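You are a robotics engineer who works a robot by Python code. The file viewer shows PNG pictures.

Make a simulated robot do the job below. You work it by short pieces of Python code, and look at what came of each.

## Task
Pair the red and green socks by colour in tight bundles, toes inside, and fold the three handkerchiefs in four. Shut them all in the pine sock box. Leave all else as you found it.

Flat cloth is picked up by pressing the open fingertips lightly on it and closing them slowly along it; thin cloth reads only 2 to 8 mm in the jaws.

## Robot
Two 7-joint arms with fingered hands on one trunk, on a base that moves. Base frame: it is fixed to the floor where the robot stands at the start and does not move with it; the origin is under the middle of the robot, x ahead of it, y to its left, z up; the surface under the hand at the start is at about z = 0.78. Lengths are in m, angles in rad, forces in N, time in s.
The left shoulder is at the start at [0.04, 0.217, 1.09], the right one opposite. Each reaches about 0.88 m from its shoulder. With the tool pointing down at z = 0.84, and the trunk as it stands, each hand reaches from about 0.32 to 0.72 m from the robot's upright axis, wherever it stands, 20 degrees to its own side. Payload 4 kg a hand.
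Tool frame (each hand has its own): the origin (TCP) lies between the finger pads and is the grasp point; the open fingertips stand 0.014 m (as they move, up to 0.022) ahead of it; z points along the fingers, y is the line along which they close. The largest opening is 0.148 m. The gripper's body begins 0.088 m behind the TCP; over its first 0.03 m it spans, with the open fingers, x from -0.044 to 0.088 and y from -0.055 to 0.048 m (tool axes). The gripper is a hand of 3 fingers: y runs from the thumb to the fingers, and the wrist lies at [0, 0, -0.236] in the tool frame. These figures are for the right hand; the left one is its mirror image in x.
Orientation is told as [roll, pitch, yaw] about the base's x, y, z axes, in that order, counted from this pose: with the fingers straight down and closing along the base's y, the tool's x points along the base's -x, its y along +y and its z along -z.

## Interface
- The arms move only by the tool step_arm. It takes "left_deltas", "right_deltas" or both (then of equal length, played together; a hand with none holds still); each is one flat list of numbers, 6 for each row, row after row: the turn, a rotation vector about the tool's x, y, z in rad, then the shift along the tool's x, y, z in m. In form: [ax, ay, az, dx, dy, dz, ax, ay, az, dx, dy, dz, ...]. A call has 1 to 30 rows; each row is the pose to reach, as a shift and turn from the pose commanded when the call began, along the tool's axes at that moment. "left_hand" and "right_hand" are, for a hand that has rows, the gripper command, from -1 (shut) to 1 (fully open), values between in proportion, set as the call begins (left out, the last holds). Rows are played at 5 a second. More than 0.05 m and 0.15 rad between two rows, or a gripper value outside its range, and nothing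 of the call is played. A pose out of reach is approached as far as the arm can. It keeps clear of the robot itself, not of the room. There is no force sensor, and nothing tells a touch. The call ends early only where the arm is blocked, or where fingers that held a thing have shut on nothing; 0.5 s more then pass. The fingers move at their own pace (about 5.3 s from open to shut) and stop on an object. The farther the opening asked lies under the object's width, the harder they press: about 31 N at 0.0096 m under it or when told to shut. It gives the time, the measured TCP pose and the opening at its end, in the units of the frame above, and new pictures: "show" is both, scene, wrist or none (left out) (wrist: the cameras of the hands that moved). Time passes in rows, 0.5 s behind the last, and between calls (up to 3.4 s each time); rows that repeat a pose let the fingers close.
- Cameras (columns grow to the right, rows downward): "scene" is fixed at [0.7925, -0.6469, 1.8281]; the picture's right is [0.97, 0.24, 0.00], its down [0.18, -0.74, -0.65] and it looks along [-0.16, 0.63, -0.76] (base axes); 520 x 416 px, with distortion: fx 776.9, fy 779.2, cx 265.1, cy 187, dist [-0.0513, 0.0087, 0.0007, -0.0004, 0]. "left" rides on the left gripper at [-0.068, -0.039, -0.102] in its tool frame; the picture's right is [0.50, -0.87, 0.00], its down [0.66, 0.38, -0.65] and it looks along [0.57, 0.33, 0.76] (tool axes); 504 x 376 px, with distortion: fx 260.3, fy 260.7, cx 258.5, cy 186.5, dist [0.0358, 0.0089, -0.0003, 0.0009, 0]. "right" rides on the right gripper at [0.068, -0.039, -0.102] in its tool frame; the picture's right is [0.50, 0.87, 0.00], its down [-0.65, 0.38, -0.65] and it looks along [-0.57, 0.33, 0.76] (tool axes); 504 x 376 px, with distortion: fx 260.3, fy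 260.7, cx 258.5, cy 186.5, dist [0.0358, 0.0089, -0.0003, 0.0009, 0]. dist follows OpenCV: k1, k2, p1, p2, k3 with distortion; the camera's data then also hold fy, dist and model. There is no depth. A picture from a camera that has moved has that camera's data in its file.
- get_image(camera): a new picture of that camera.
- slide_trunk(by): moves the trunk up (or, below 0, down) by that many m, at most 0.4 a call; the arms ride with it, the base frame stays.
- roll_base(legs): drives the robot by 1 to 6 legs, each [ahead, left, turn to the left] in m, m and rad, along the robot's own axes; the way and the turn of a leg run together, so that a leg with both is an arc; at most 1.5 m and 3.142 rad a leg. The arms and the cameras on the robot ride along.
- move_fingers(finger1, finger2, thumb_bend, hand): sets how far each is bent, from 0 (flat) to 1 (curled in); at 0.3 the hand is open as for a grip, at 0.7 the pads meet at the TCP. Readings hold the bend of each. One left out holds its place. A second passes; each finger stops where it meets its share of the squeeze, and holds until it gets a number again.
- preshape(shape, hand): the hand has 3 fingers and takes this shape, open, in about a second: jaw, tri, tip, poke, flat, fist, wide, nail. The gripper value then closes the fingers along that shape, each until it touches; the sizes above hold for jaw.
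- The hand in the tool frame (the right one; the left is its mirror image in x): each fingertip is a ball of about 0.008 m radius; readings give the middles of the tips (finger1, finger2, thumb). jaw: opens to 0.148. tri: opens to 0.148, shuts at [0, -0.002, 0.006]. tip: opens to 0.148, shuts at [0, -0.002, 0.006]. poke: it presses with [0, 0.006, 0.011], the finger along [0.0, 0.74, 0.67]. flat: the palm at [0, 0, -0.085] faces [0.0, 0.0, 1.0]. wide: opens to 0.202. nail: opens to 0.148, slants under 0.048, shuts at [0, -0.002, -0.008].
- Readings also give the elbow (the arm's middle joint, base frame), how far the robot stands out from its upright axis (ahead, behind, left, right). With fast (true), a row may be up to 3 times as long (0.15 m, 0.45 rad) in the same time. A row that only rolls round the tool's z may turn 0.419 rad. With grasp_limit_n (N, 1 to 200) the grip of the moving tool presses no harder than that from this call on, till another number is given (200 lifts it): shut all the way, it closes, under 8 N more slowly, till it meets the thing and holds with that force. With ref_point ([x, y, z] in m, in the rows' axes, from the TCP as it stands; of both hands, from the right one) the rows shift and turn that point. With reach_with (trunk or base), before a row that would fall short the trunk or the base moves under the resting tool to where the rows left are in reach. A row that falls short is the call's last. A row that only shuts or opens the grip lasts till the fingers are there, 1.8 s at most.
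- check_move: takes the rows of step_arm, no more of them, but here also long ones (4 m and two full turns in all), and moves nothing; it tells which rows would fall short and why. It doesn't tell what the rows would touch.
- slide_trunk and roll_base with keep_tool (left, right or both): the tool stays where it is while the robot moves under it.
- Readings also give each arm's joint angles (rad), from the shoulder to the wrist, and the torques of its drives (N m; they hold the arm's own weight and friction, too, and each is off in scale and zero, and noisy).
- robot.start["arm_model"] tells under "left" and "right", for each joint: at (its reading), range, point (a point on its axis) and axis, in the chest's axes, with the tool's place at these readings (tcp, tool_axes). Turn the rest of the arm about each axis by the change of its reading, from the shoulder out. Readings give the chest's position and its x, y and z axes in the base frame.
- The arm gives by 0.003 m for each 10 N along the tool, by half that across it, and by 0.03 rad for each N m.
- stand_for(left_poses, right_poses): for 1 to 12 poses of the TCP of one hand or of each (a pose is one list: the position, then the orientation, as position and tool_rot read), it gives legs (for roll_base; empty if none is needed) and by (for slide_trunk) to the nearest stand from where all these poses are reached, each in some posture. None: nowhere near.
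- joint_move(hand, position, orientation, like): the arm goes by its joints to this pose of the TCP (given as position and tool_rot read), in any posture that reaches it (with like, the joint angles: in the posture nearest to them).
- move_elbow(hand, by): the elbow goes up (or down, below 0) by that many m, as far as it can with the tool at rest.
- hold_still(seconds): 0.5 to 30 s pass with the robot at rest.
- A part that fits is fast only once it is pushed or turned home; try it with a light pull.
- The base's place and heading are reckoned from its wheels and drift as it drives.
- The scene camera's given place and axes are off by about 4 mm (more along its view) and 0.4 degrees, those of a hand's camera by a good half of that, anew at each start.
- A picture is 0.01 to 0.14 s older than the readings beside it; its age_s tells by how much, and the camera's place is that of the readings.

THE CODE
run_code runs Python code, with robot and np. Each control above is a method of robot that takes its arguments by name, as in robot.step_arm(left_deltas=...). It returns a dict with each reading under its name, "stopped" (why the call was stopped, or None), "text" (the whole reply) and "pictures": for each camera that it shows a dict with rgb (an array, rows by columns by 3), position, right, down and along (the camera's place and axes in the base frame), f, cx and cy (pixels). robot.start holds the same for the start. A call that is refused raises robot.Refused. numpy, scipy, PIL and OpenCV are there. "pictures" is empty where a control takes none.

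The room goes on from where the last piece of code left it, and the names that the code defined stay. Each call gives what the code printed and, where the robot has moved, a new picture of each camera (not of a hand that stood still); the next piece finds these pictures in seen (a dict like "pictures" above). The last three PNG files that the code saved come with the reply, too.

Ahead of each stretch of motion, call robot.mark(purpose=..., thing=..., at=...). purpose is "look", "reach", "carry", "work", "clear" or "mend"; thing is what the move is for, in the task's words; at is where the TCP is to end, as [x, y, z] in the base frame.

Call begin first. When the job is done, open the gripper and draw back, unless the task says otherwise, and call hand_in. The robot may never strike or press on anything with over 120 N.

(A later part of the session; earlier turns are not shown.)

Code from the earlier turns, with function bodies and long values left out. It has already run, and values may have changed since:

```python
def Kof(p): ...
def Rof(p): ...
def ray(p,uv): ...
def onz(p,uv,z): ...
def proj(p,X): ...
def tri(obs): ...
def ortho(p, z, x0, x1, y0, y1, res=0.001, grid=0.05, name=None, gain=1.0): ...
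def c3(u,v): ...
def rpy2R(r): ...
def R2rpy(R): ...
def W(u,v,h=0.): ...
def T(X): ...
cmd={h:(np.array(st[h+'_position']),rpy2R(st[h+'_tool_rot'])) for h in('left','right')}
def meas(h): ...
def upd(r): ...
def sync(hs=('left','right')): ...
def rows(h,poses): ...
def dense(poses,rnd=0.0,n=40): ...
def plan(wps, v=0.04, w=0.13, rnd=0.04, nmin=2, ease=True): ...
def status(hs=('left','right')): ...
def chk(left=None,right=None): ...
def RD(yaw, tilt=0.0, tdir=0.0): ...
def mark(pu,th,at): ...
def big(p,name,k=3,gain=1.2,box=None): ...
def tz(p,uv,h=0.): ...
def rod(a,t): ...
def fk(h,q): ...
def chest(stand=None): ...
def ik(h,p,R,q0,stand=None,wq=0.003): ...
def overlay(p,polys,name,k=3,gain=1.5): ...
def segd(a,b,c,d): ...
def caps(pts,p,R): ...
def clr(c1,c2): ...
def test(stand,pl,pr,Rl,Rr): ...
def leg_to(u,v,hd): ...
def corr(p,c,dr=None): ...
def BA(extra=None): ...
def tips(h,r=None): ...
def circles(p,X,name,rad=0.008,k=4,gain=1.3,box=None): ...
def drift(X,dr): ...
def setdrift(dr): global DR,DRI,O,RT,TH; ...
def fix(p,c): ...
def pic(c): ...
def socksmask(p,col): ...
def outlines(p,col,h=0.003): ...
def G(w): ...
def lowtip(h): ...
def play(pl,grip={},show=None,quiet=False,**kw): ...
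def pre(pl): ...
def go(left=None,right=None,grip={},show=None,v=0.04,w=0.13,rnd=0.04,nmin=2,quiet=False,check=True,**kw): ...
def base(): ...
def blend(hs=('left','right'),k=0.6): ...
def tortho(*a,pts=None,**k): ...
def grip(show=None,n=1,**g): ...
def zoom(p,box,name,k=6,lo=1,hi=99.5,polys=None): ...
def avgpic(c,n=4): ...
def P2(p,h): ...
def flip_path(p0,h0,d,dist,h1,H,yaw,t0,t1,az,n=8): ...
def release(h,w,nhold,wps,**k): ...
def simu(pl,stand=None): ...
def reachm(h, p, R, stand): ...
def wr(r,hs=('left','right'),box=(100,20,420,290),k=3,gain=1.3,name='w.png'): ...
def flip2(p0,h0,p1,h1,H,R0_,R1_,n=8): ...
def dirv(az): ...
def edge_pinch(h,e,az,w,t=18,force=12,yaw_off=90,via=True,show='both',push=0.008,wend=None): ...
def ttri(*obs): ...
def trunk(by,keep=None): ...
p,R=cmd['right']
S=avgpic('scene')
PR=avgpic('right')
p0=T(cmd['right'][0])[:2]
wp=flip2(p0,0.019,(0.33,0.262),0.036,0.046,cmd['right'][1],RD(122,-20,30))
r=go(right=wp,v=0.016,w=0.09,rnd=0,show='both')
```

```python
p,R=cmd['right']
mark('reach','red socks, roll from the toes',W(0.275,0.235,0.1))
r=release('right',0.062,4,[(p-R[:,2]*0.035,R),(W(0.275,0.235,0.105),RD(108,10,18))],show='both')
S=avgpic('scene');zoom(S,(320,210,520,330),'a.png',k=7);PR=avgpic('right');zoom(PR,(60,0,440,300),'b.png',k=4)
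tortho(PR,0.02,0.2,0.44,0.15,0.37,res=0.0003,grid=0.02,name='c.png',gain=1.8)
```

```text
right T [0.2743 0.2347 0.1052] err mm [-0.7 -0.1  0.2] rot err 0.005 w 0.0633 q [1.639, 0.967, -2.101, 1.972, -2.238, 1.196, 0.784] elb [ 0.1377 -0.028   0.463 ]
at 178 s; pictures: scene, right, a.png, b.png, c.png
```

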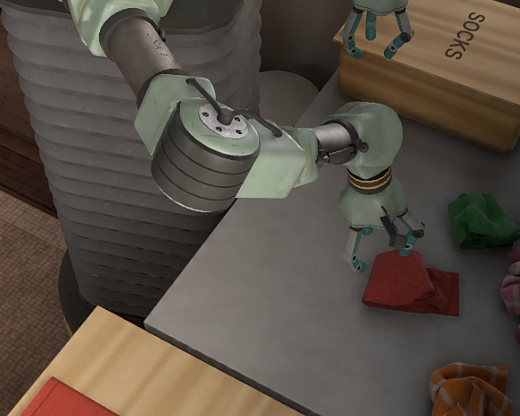

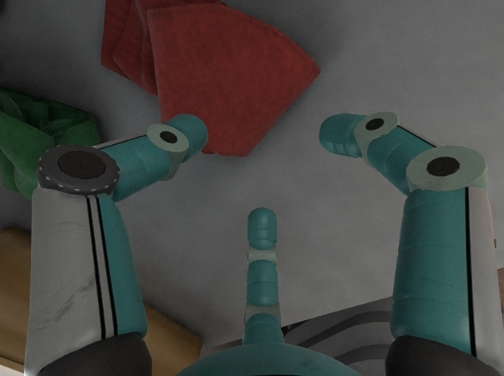

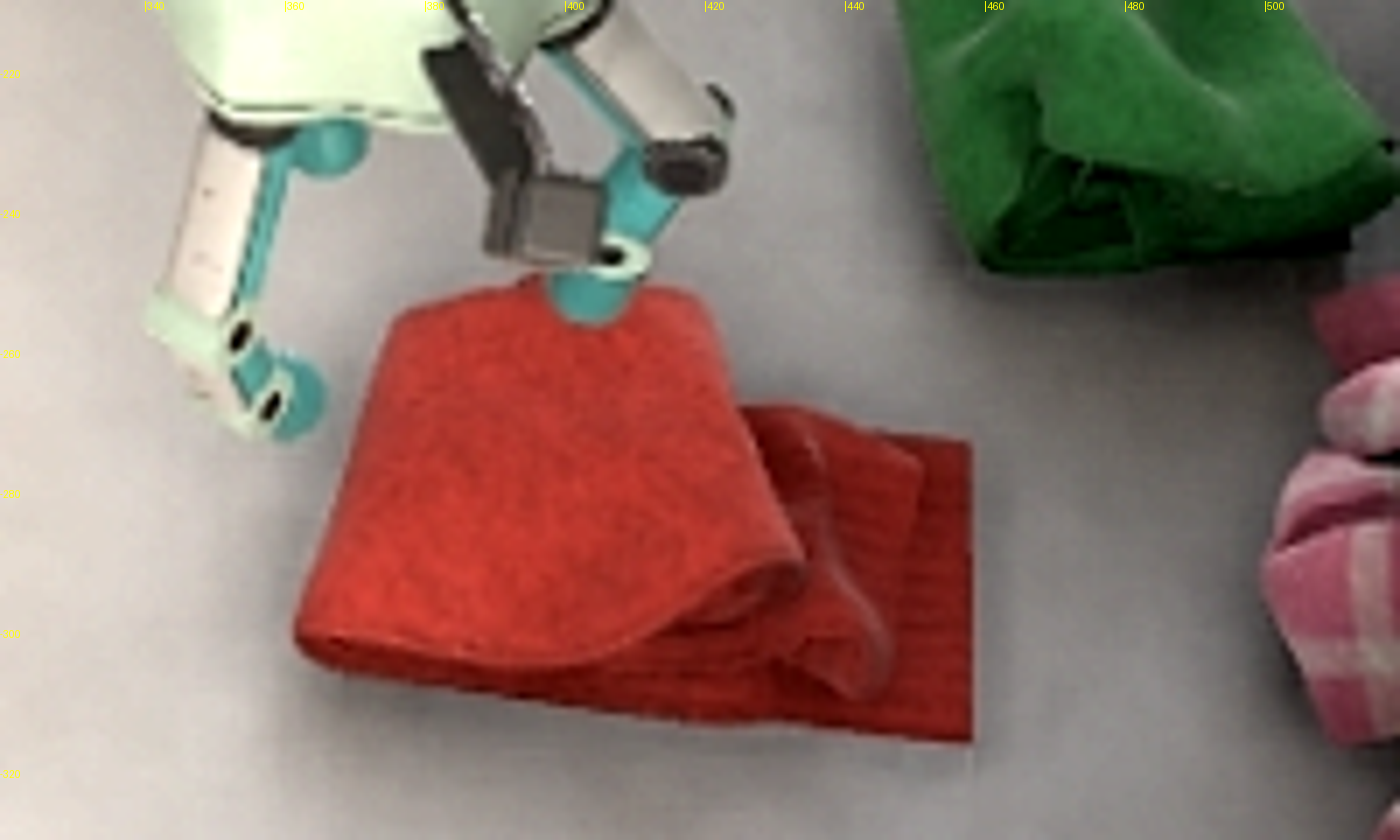

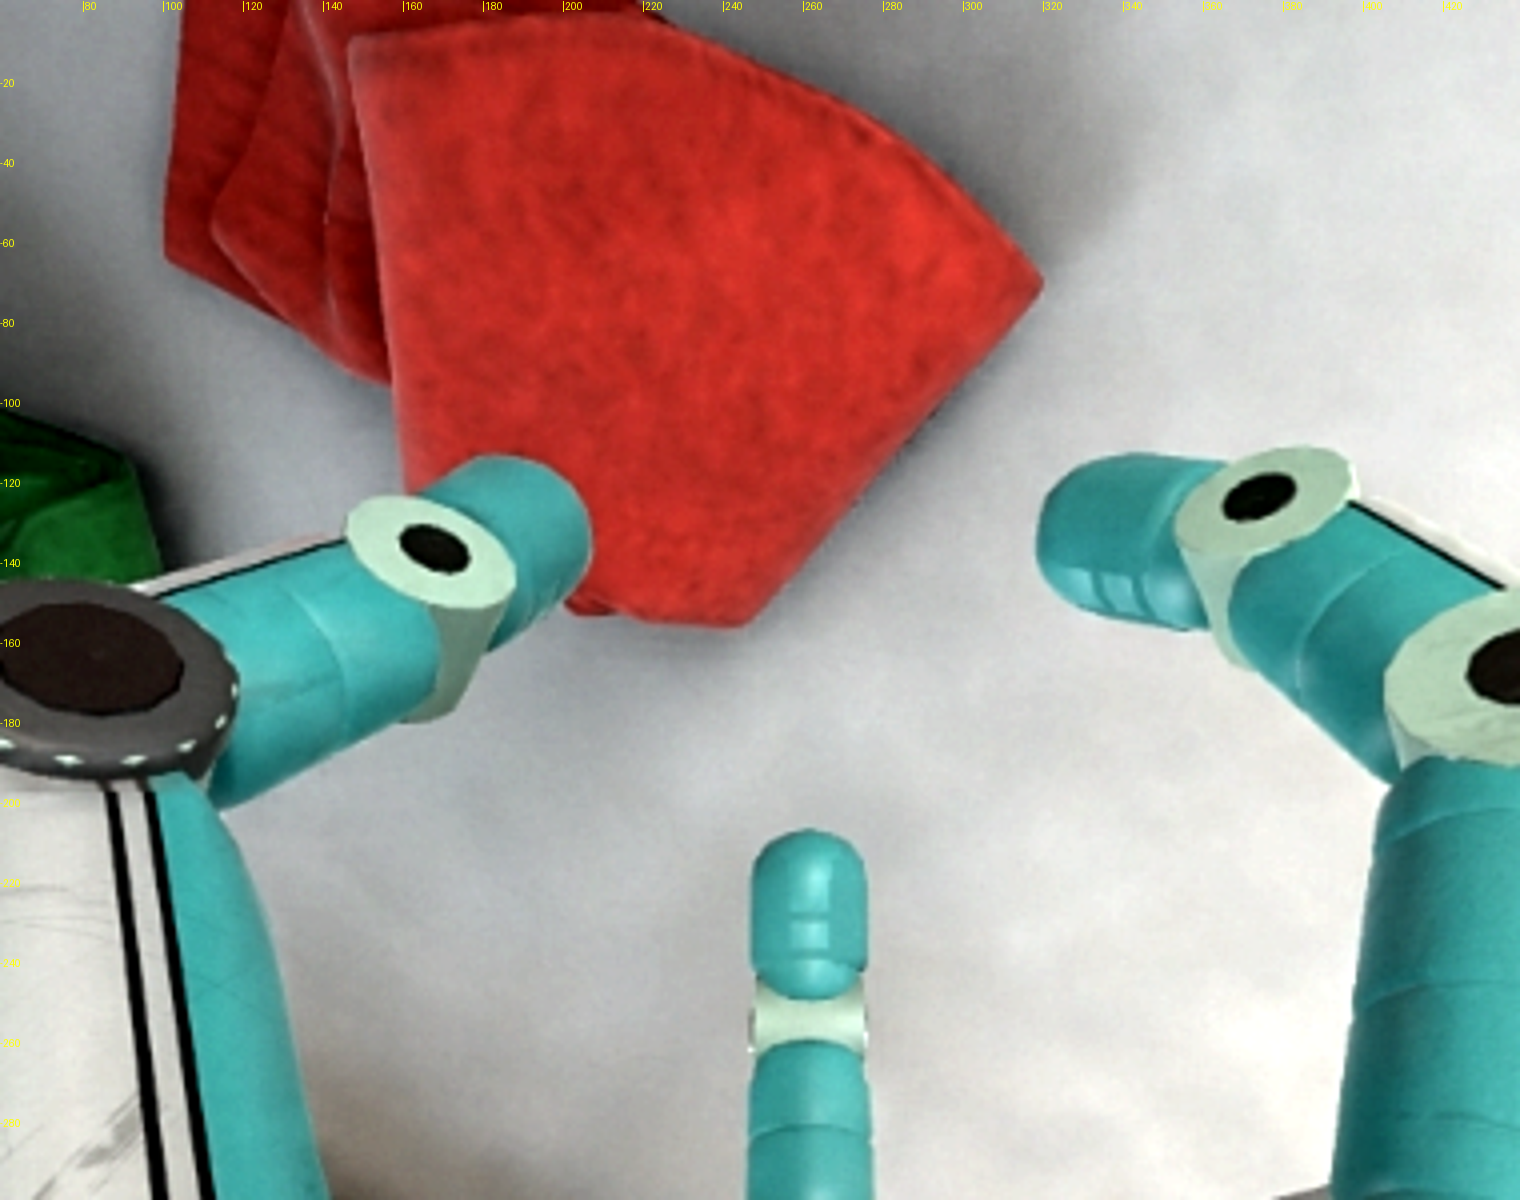

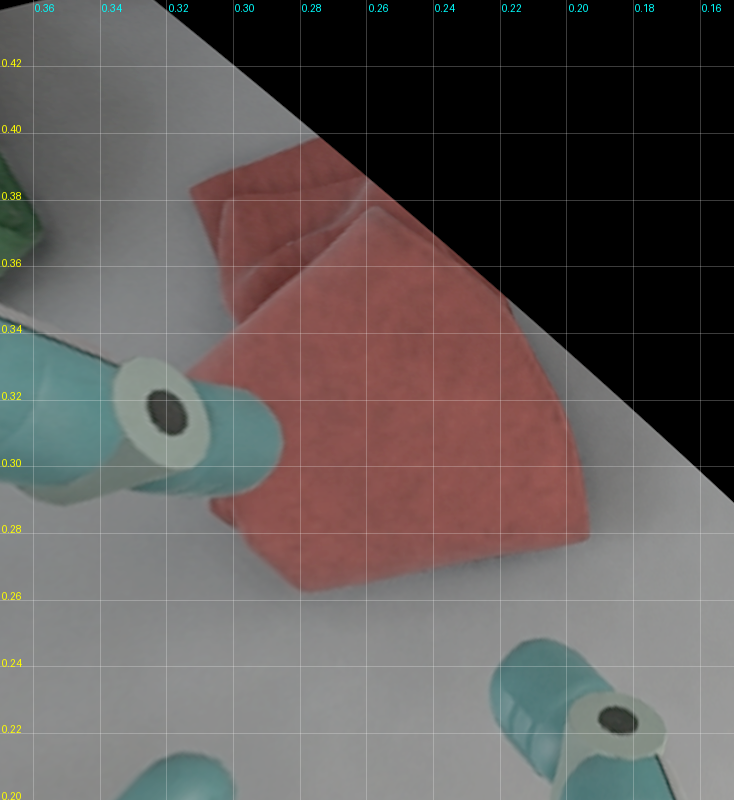

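```python
mark('reach','red socks, roll from the toes',W(0.29,0.242,0.018))
r=edge_pinch('right',(0.268,0.238),14,0.064,t=18,push=0.016)
zoom(r['pictures']['right'],(60,0,440,300),'a.png',k=3);zoom(avgpic('scene'),(320,210,520,330),'b.png',k=7)
p0=T(cmd['right'][0])[:2]
wp=flip2(p0,0.019,(0.388,0.288),0.04,0.05,cmd['right'][1],RD(118,-9,28))
print(pre(plan({'right':wp},v=0.016,w=0.09,rnd=0)))
```

```text
right T [0.2746 0.2399 0.0225] err mm [-1.1  0.3  1.6] rot err 0.006 w 0.0643 q [1.41, 0.916, -2.117, 1.932, -2.623, 1.056, 1.171] elb [ 0.1411 -0.0146  0.407 ]
[0.0027 0.0024 0.0206]
right T [0.2902 0.244  0.0199] err mm [-1.   0.5  3.2] rot err 0.006 w 0.0152 q [1.405, 0.894, -2.101, 1.871, -2.58, 1.026, 1.138] elb [ 0.1452 -0.0071  0.405 ]
[[0.0099, 0.0008, 0.0075], [-0.0067, 0.0007, 0.0066], [-0.0003, -0.0222, 0.0038]] [0.0045 0.0054 0.0152]
True
at 184 s; pictures: scene, right, a.png, b.png
```

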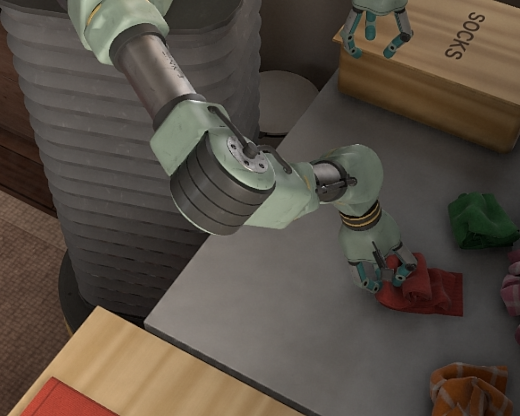

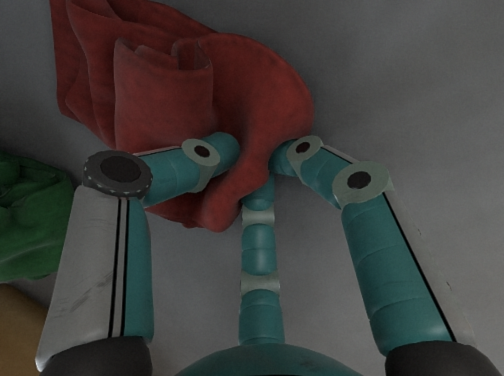

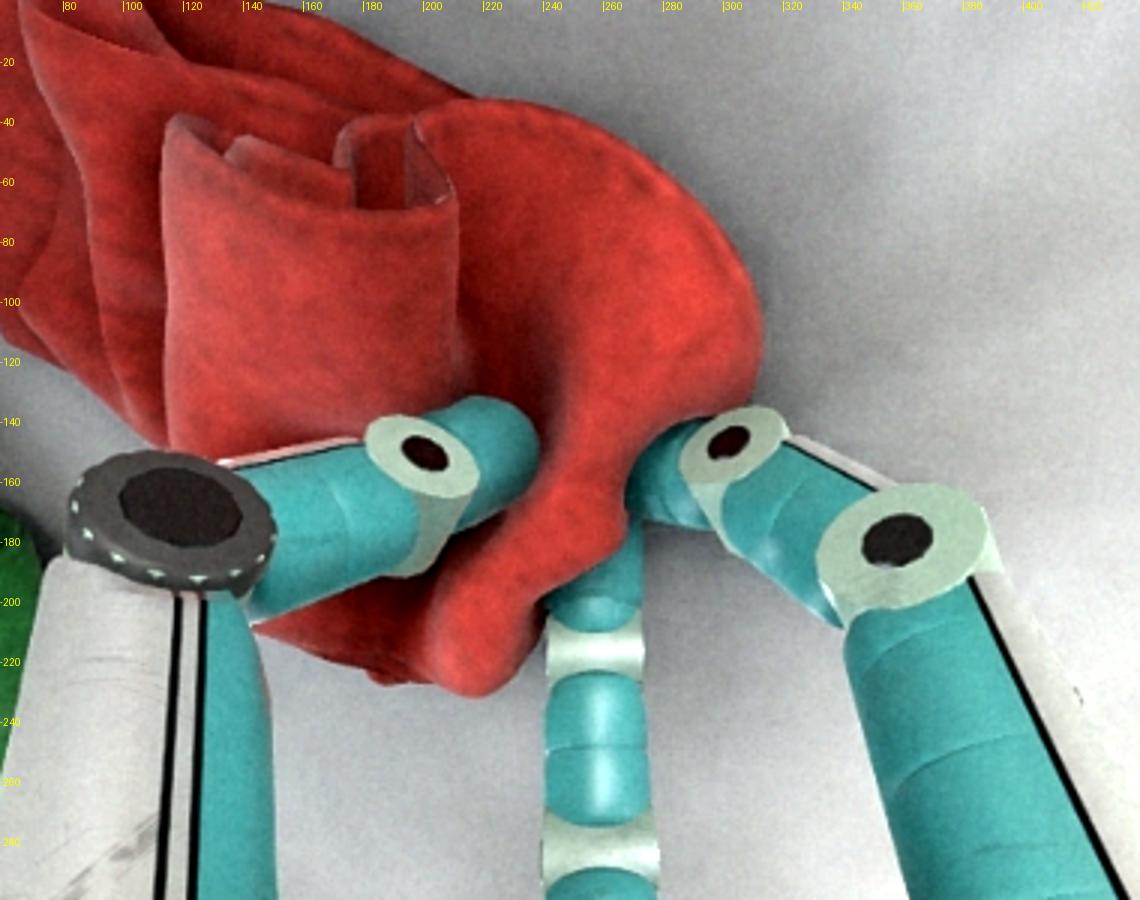

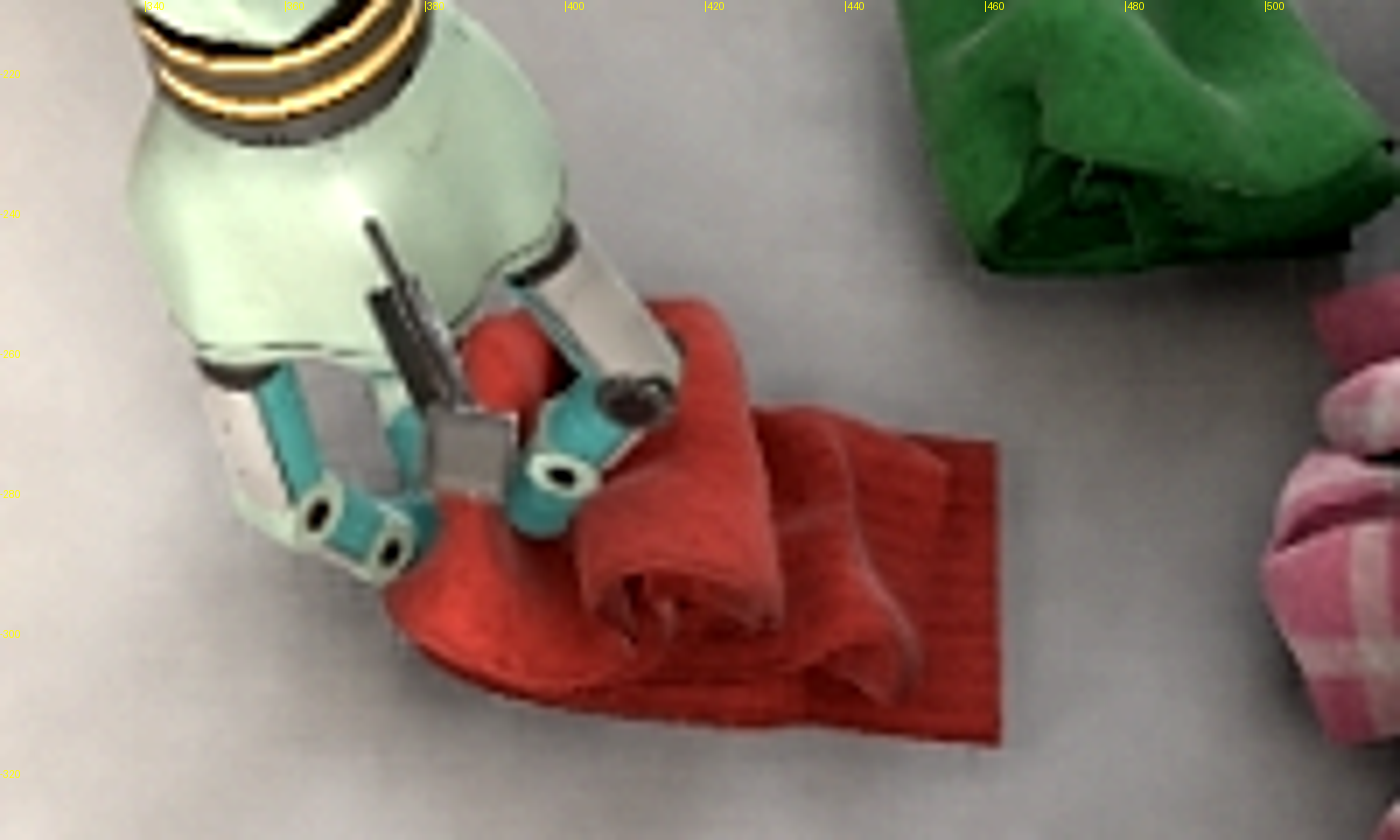

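```python
mark('work','red socks, roll from the toes',wp[-1][0])
r=go(right=wp[:5],v=0.016,w=0.09,rnd=0,show='both')
zoom(avgpic('right'),(60,0,440,300),'a.png',k=3);zoom(avgpic('scene'),(320,210,520,330),'b.png',k=7);zoom(avgpic('left'),(400,60,504,260),'c.png',k=5)
```

```text
right T [0.3569 0.2748 0.0801] err mm [-1.1  0.8  0.4] rot err 0.004 w 0.0145 q [1.576, 0.674, -2.082, 1.401, -1.836, 1.229, 0.286] elb [0.1831 0.068  0.448 ]
at 195 s; pictures: scene, right, a.png, b.png, c.png
```

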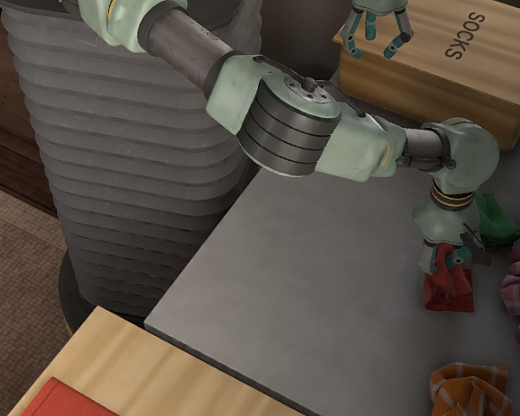

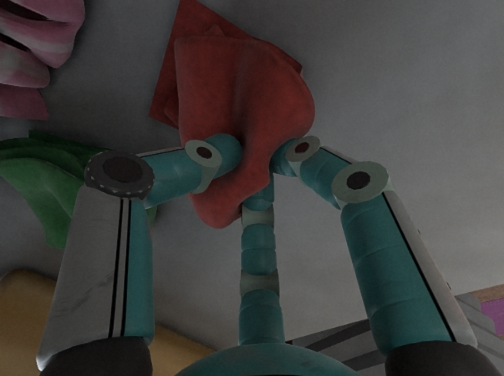

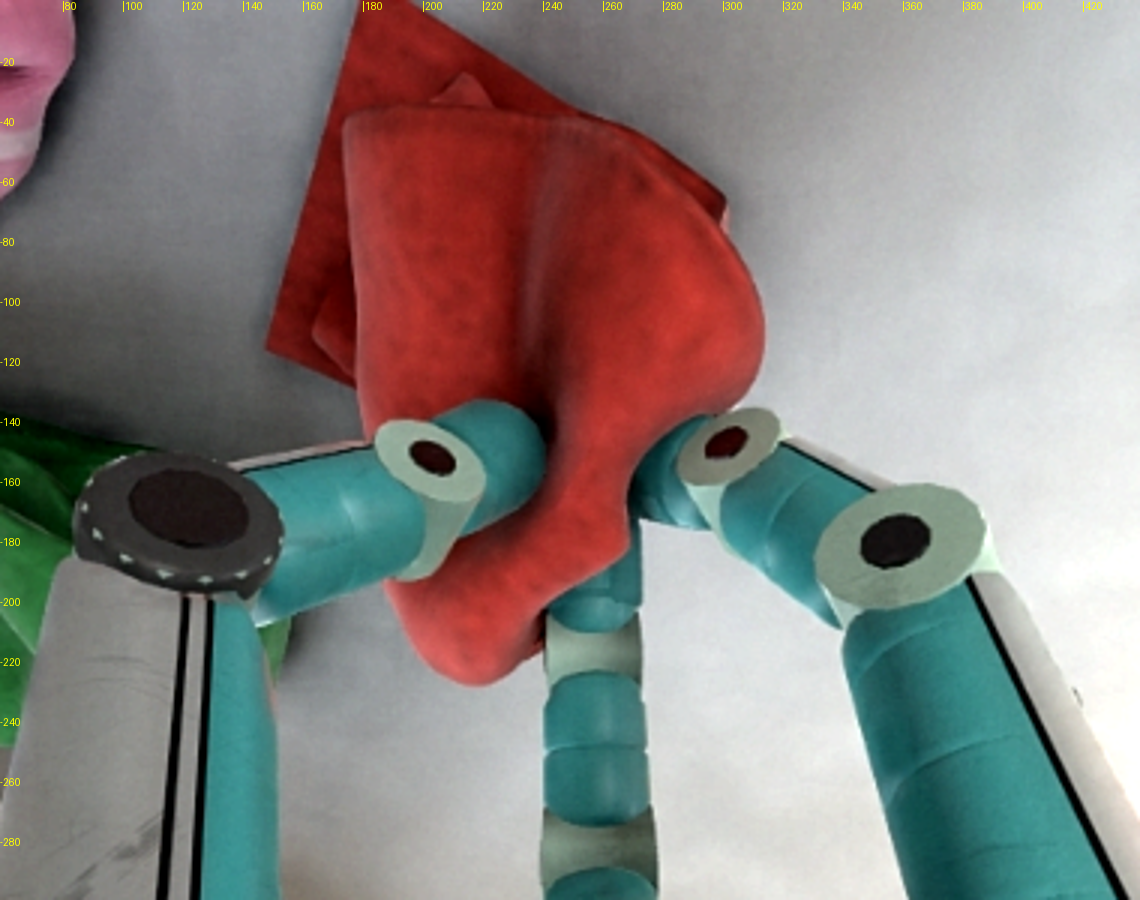

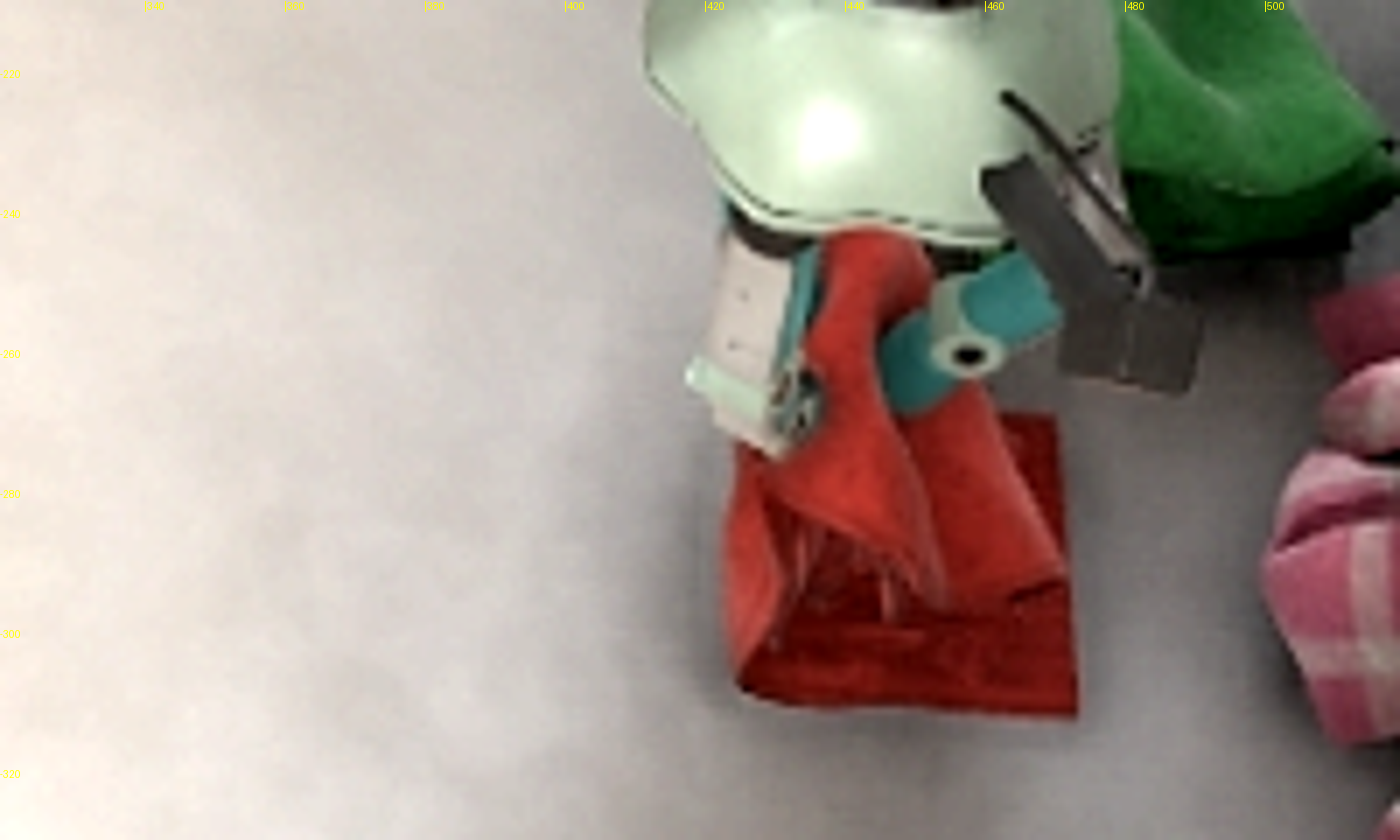

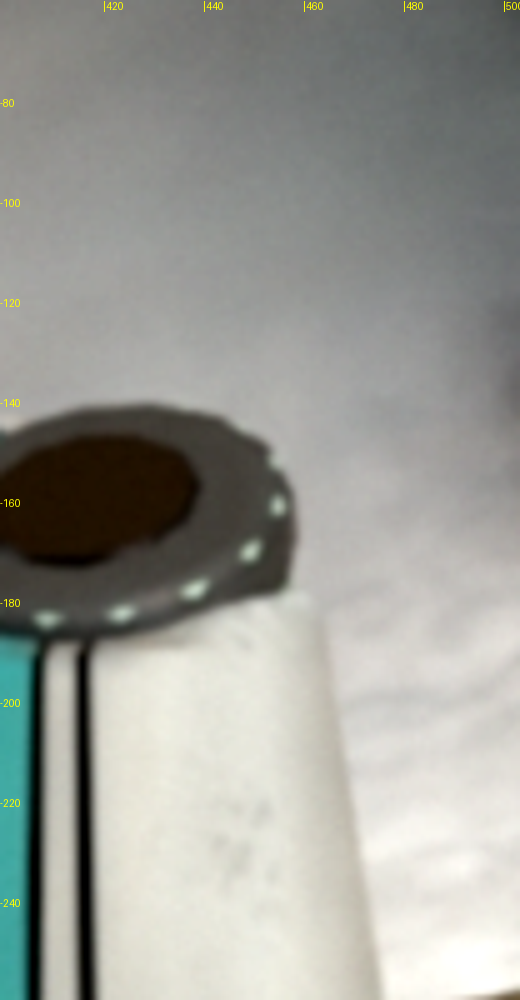

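```python
wp2=[(W(0.385,0.287,0.074),RD(118,0,28)),(W(0.405,0.297,0.058),RD(118,-1,28)),(W(0.411,0.30,0.042),RD(118,-1,28))]
mark('work','red socks, roll from the toes',wp2[-1][0])
r=go(right=wp2,v=0.014,w=0.09,rnd=0.01,show='both')
zoom(avgpic('right'),(60,0,440,300),'a.png',k=3);zoom(avgpic('scene'),(320,210,520,330),'b.png',k=7)
```

```text
right T [0.4094 0.2991 0.0437] err mm [-1.7 -0.4  1.7] rot err 0.009 w 0.0145 q [1.436, 0.456, -2.032, 0.885, -1.67, 1.3, -0.152] elb [0.1932 0.1458 0.403 ]
at 203 s; pictures: scene, right, a.png, b.png
```

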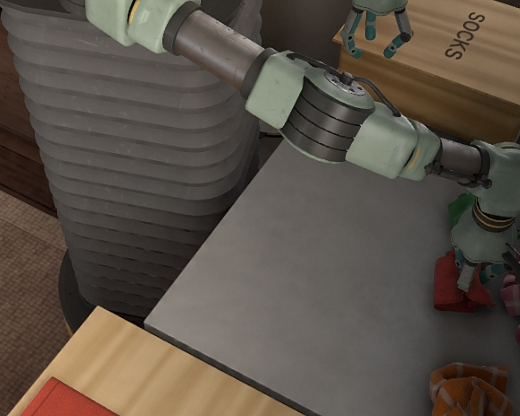

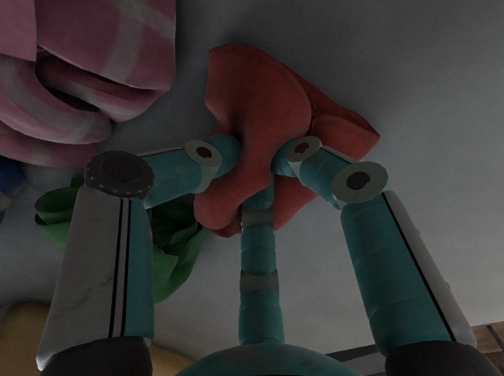

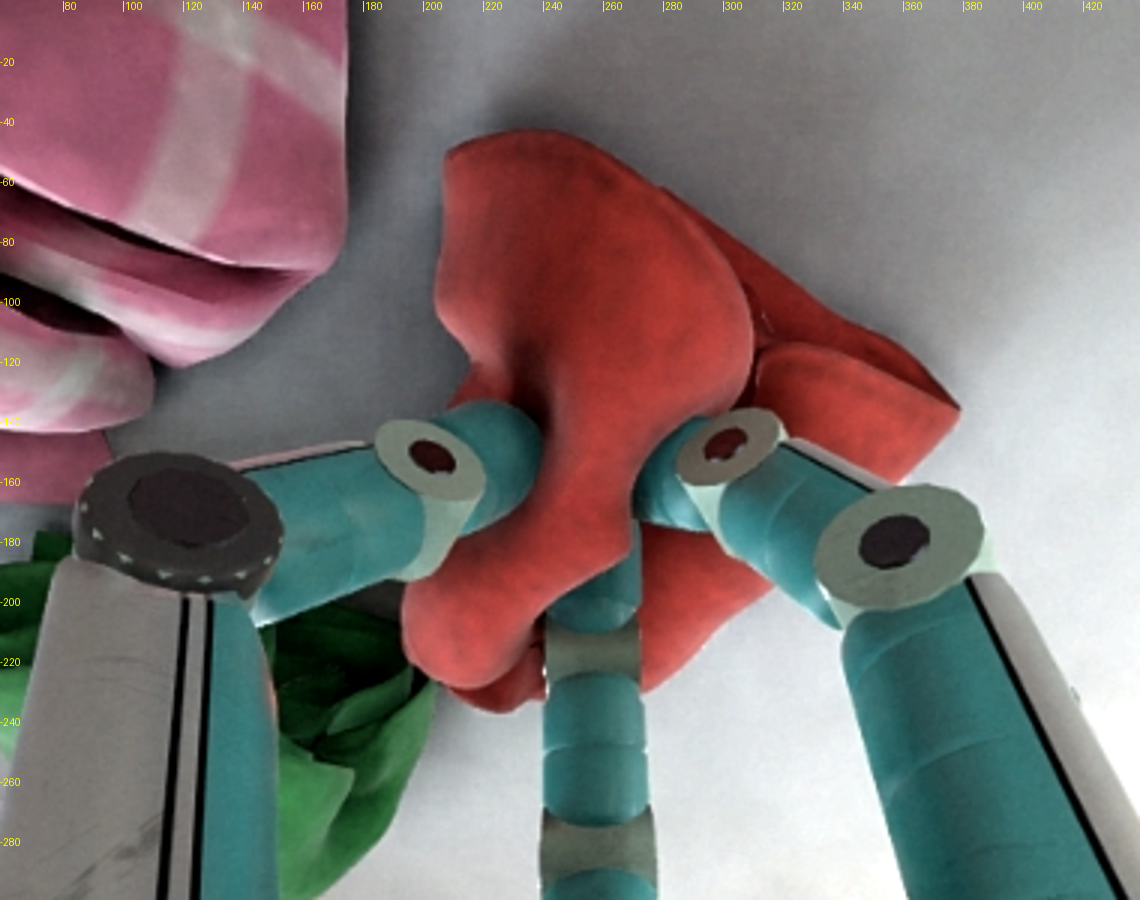

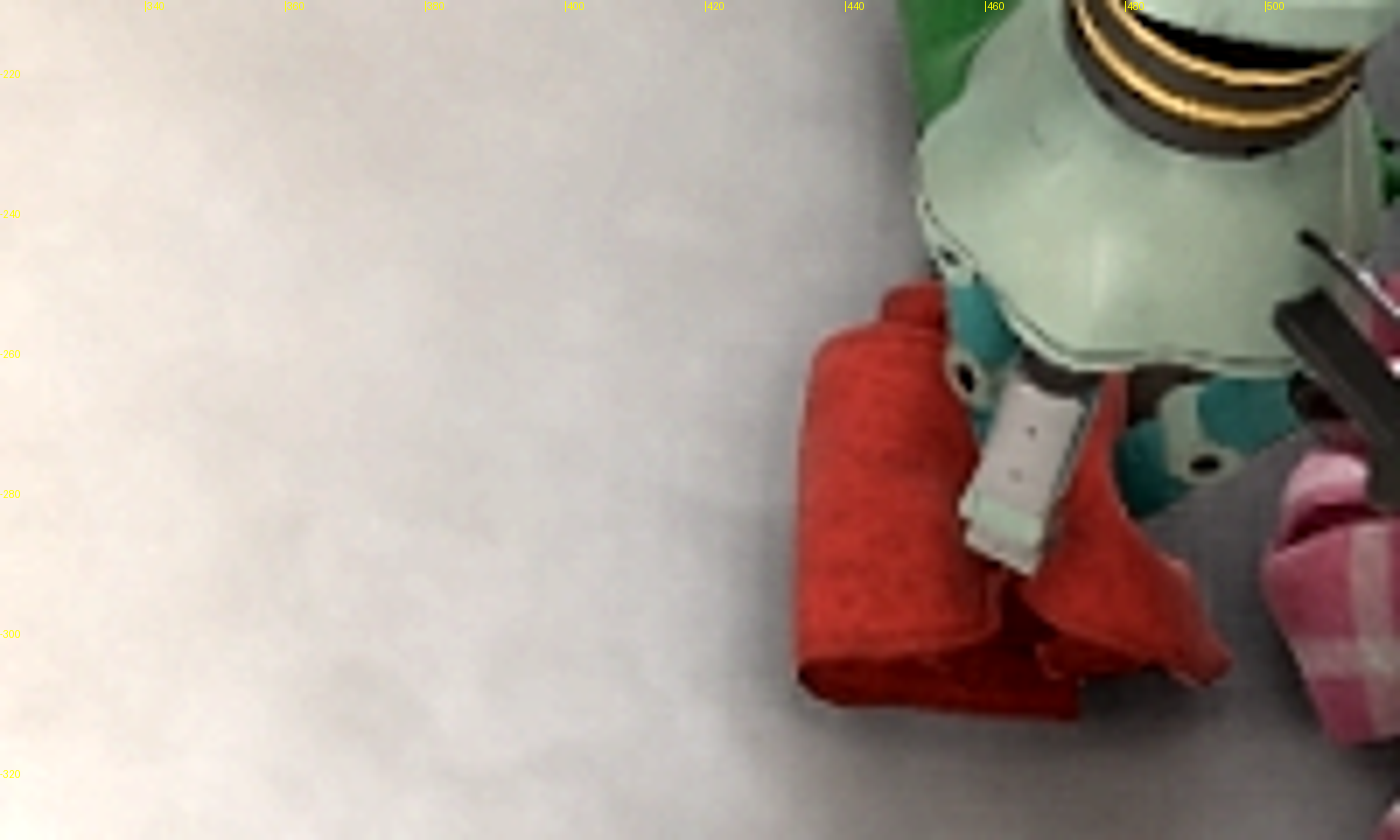

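```python
p,R=cmd['right']
mark('clear','red socks',W(0.37,0.28,0.14))
r=release('right',0.045,4,[(p-R[:,2]*0.045,R),(W(0.385,0.285,0.14),RD(118,8,28))],show='both')
S=avgpic('scene');zoom(S,(400,180,520,330),'a.png',k=8);PR=avgpic('right');zoom(PR,(60,0,440,300),'b.png',k=4)
tortho(PR,0.025,0.3,0.5,0.2,0.52,res=0.0003,grid=0.02,name='c.png',gain=1.9)
```

```text
right T [0.3844 0.2843 0.1405] err mm [-0.7 -0.5  0.5] rot err 0.003 w 0.045 q [1.693, 0.714, -2.08, 1.459, -1.833, 1.199, 0.216] elb [0.1777 0.0541 0.484 ]
at 207 s; pictures: scene, right, a.png, b.png, c.png
```

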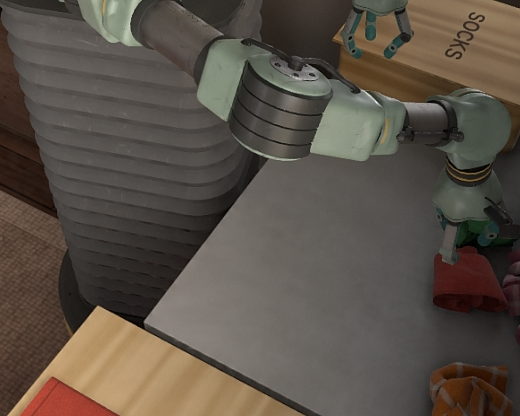

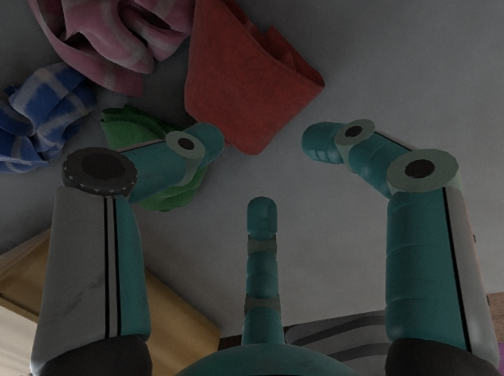

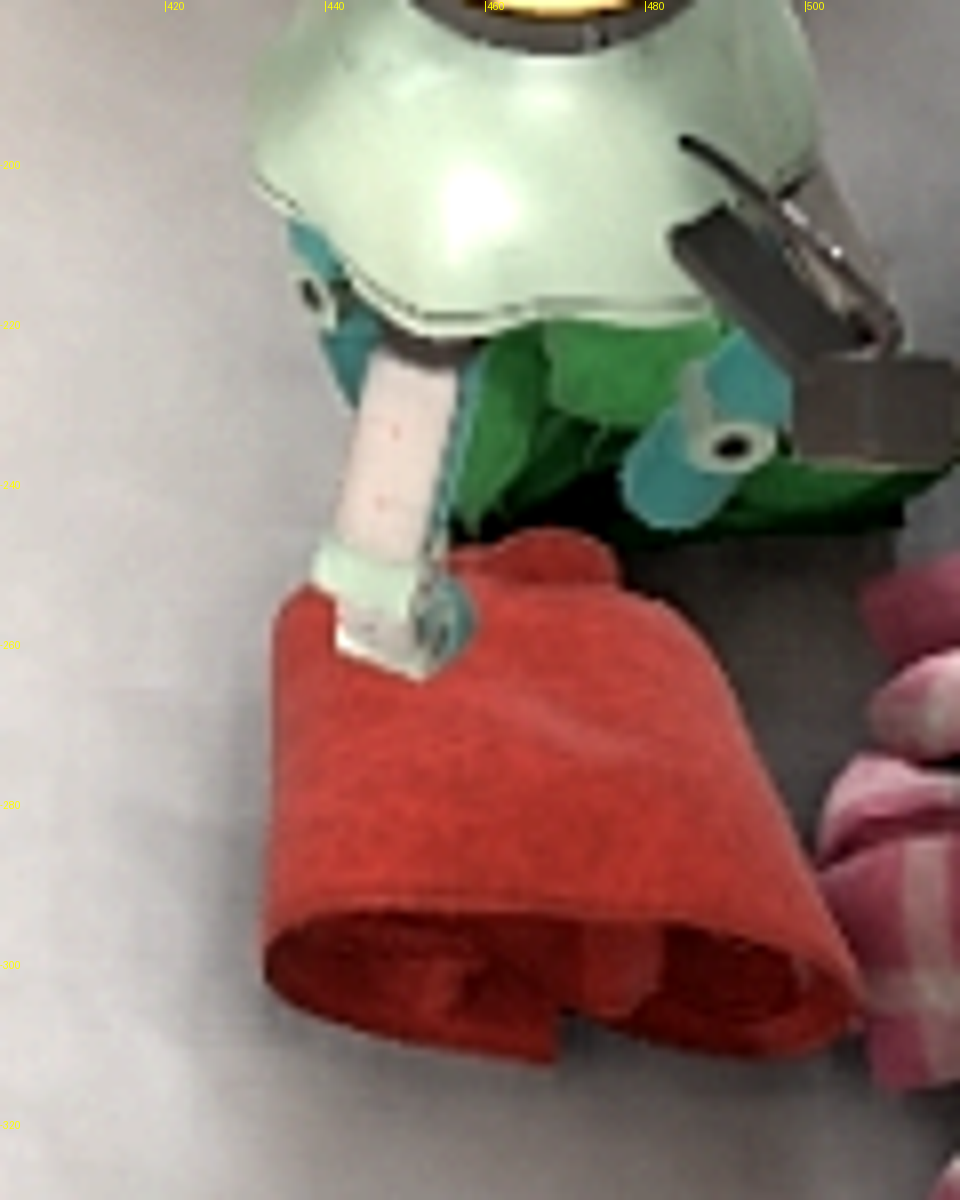

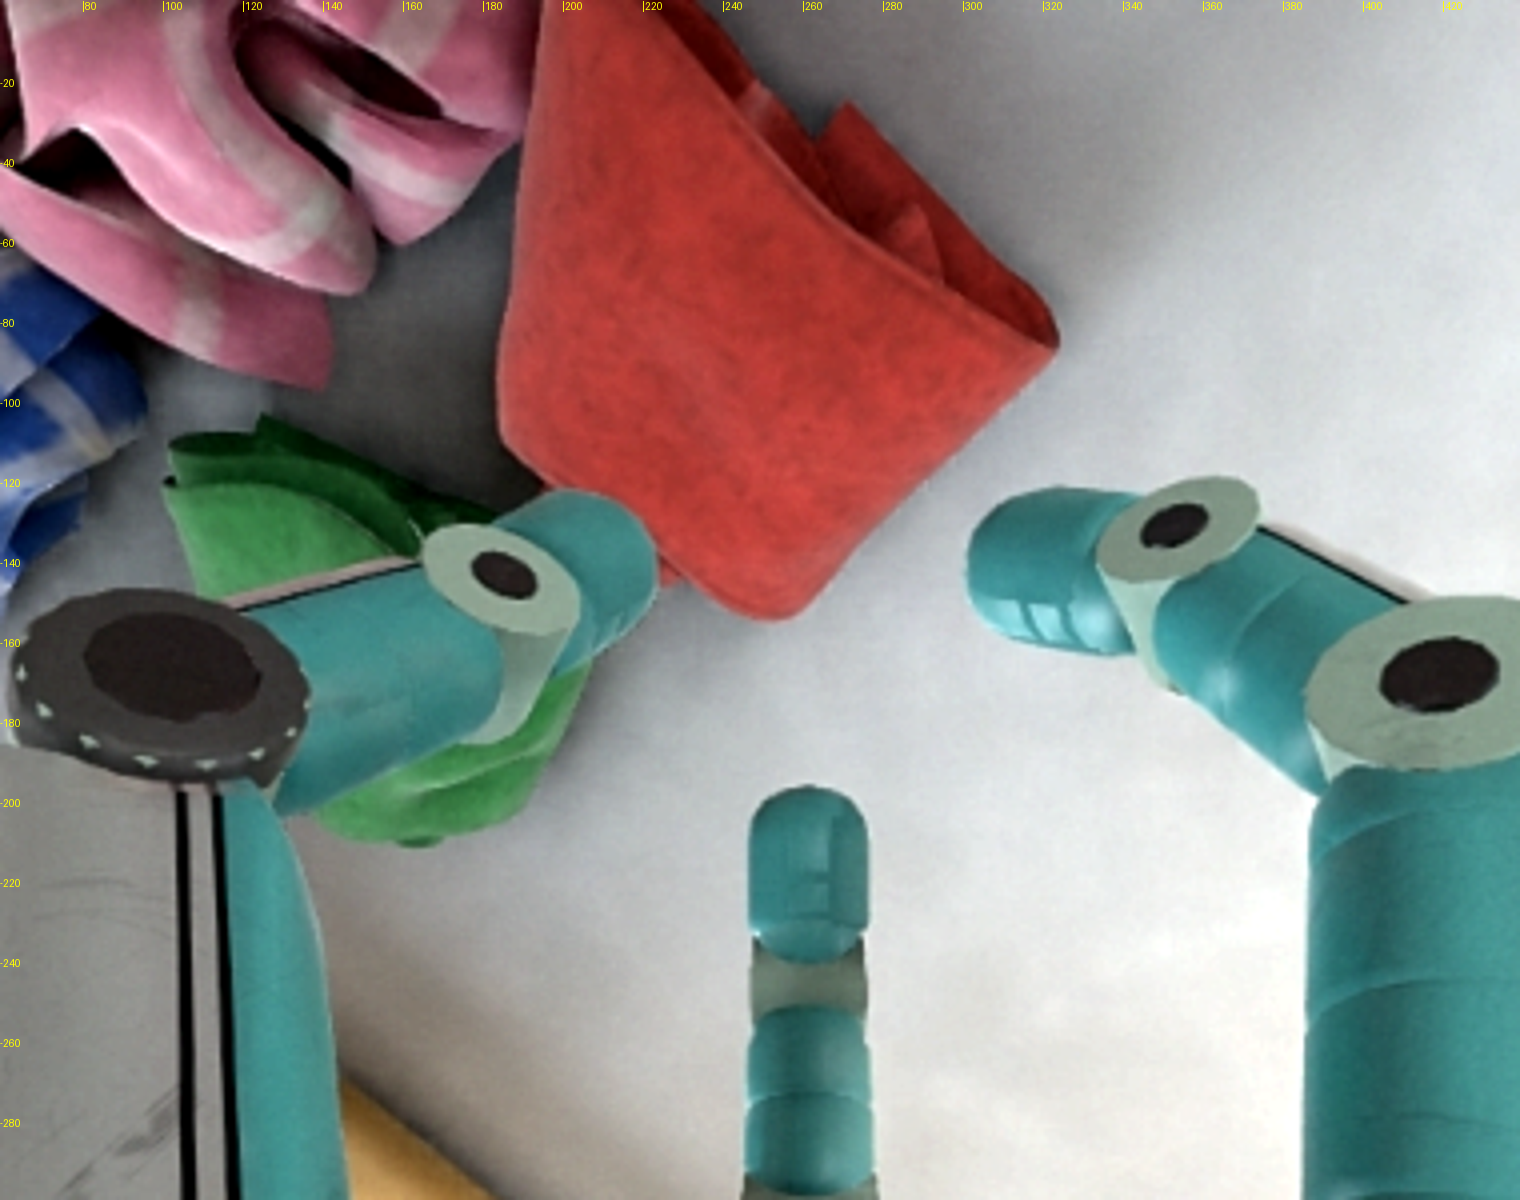

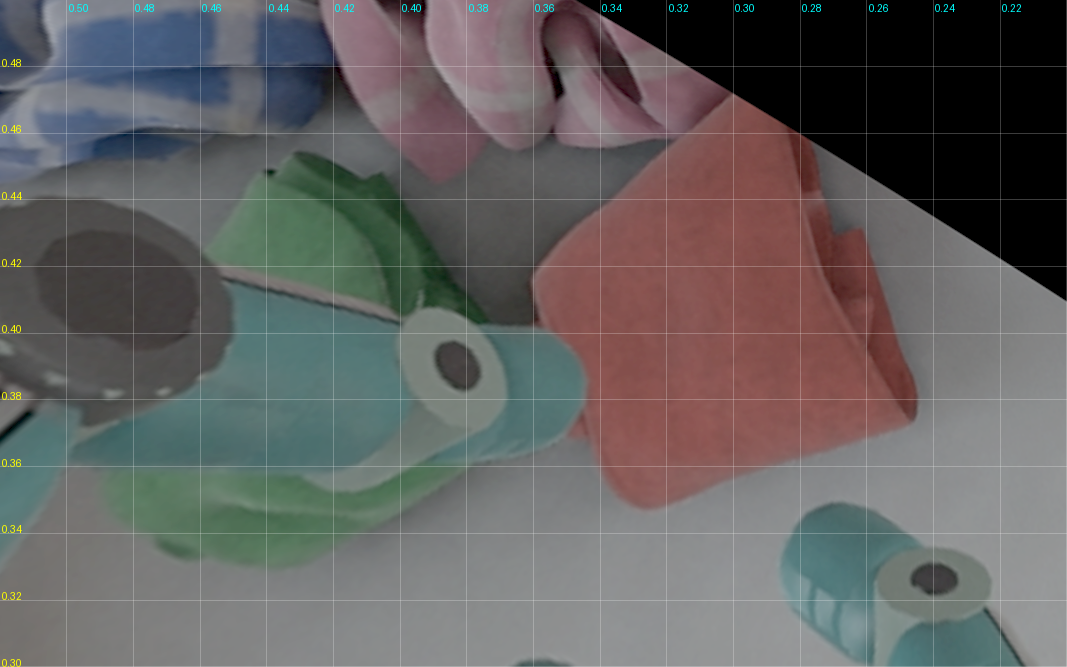

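```python
PL=avgpic('left');zoom(PL,(0,0,260,200),'a.png',k=6);zoom(S,(320,0,520,160),'b.png',k=7);zoom(PR,(0,200,260,376),'c.png',k=6)
```

```text
at 207 s; pictures: a.png, b.png, c.png
```

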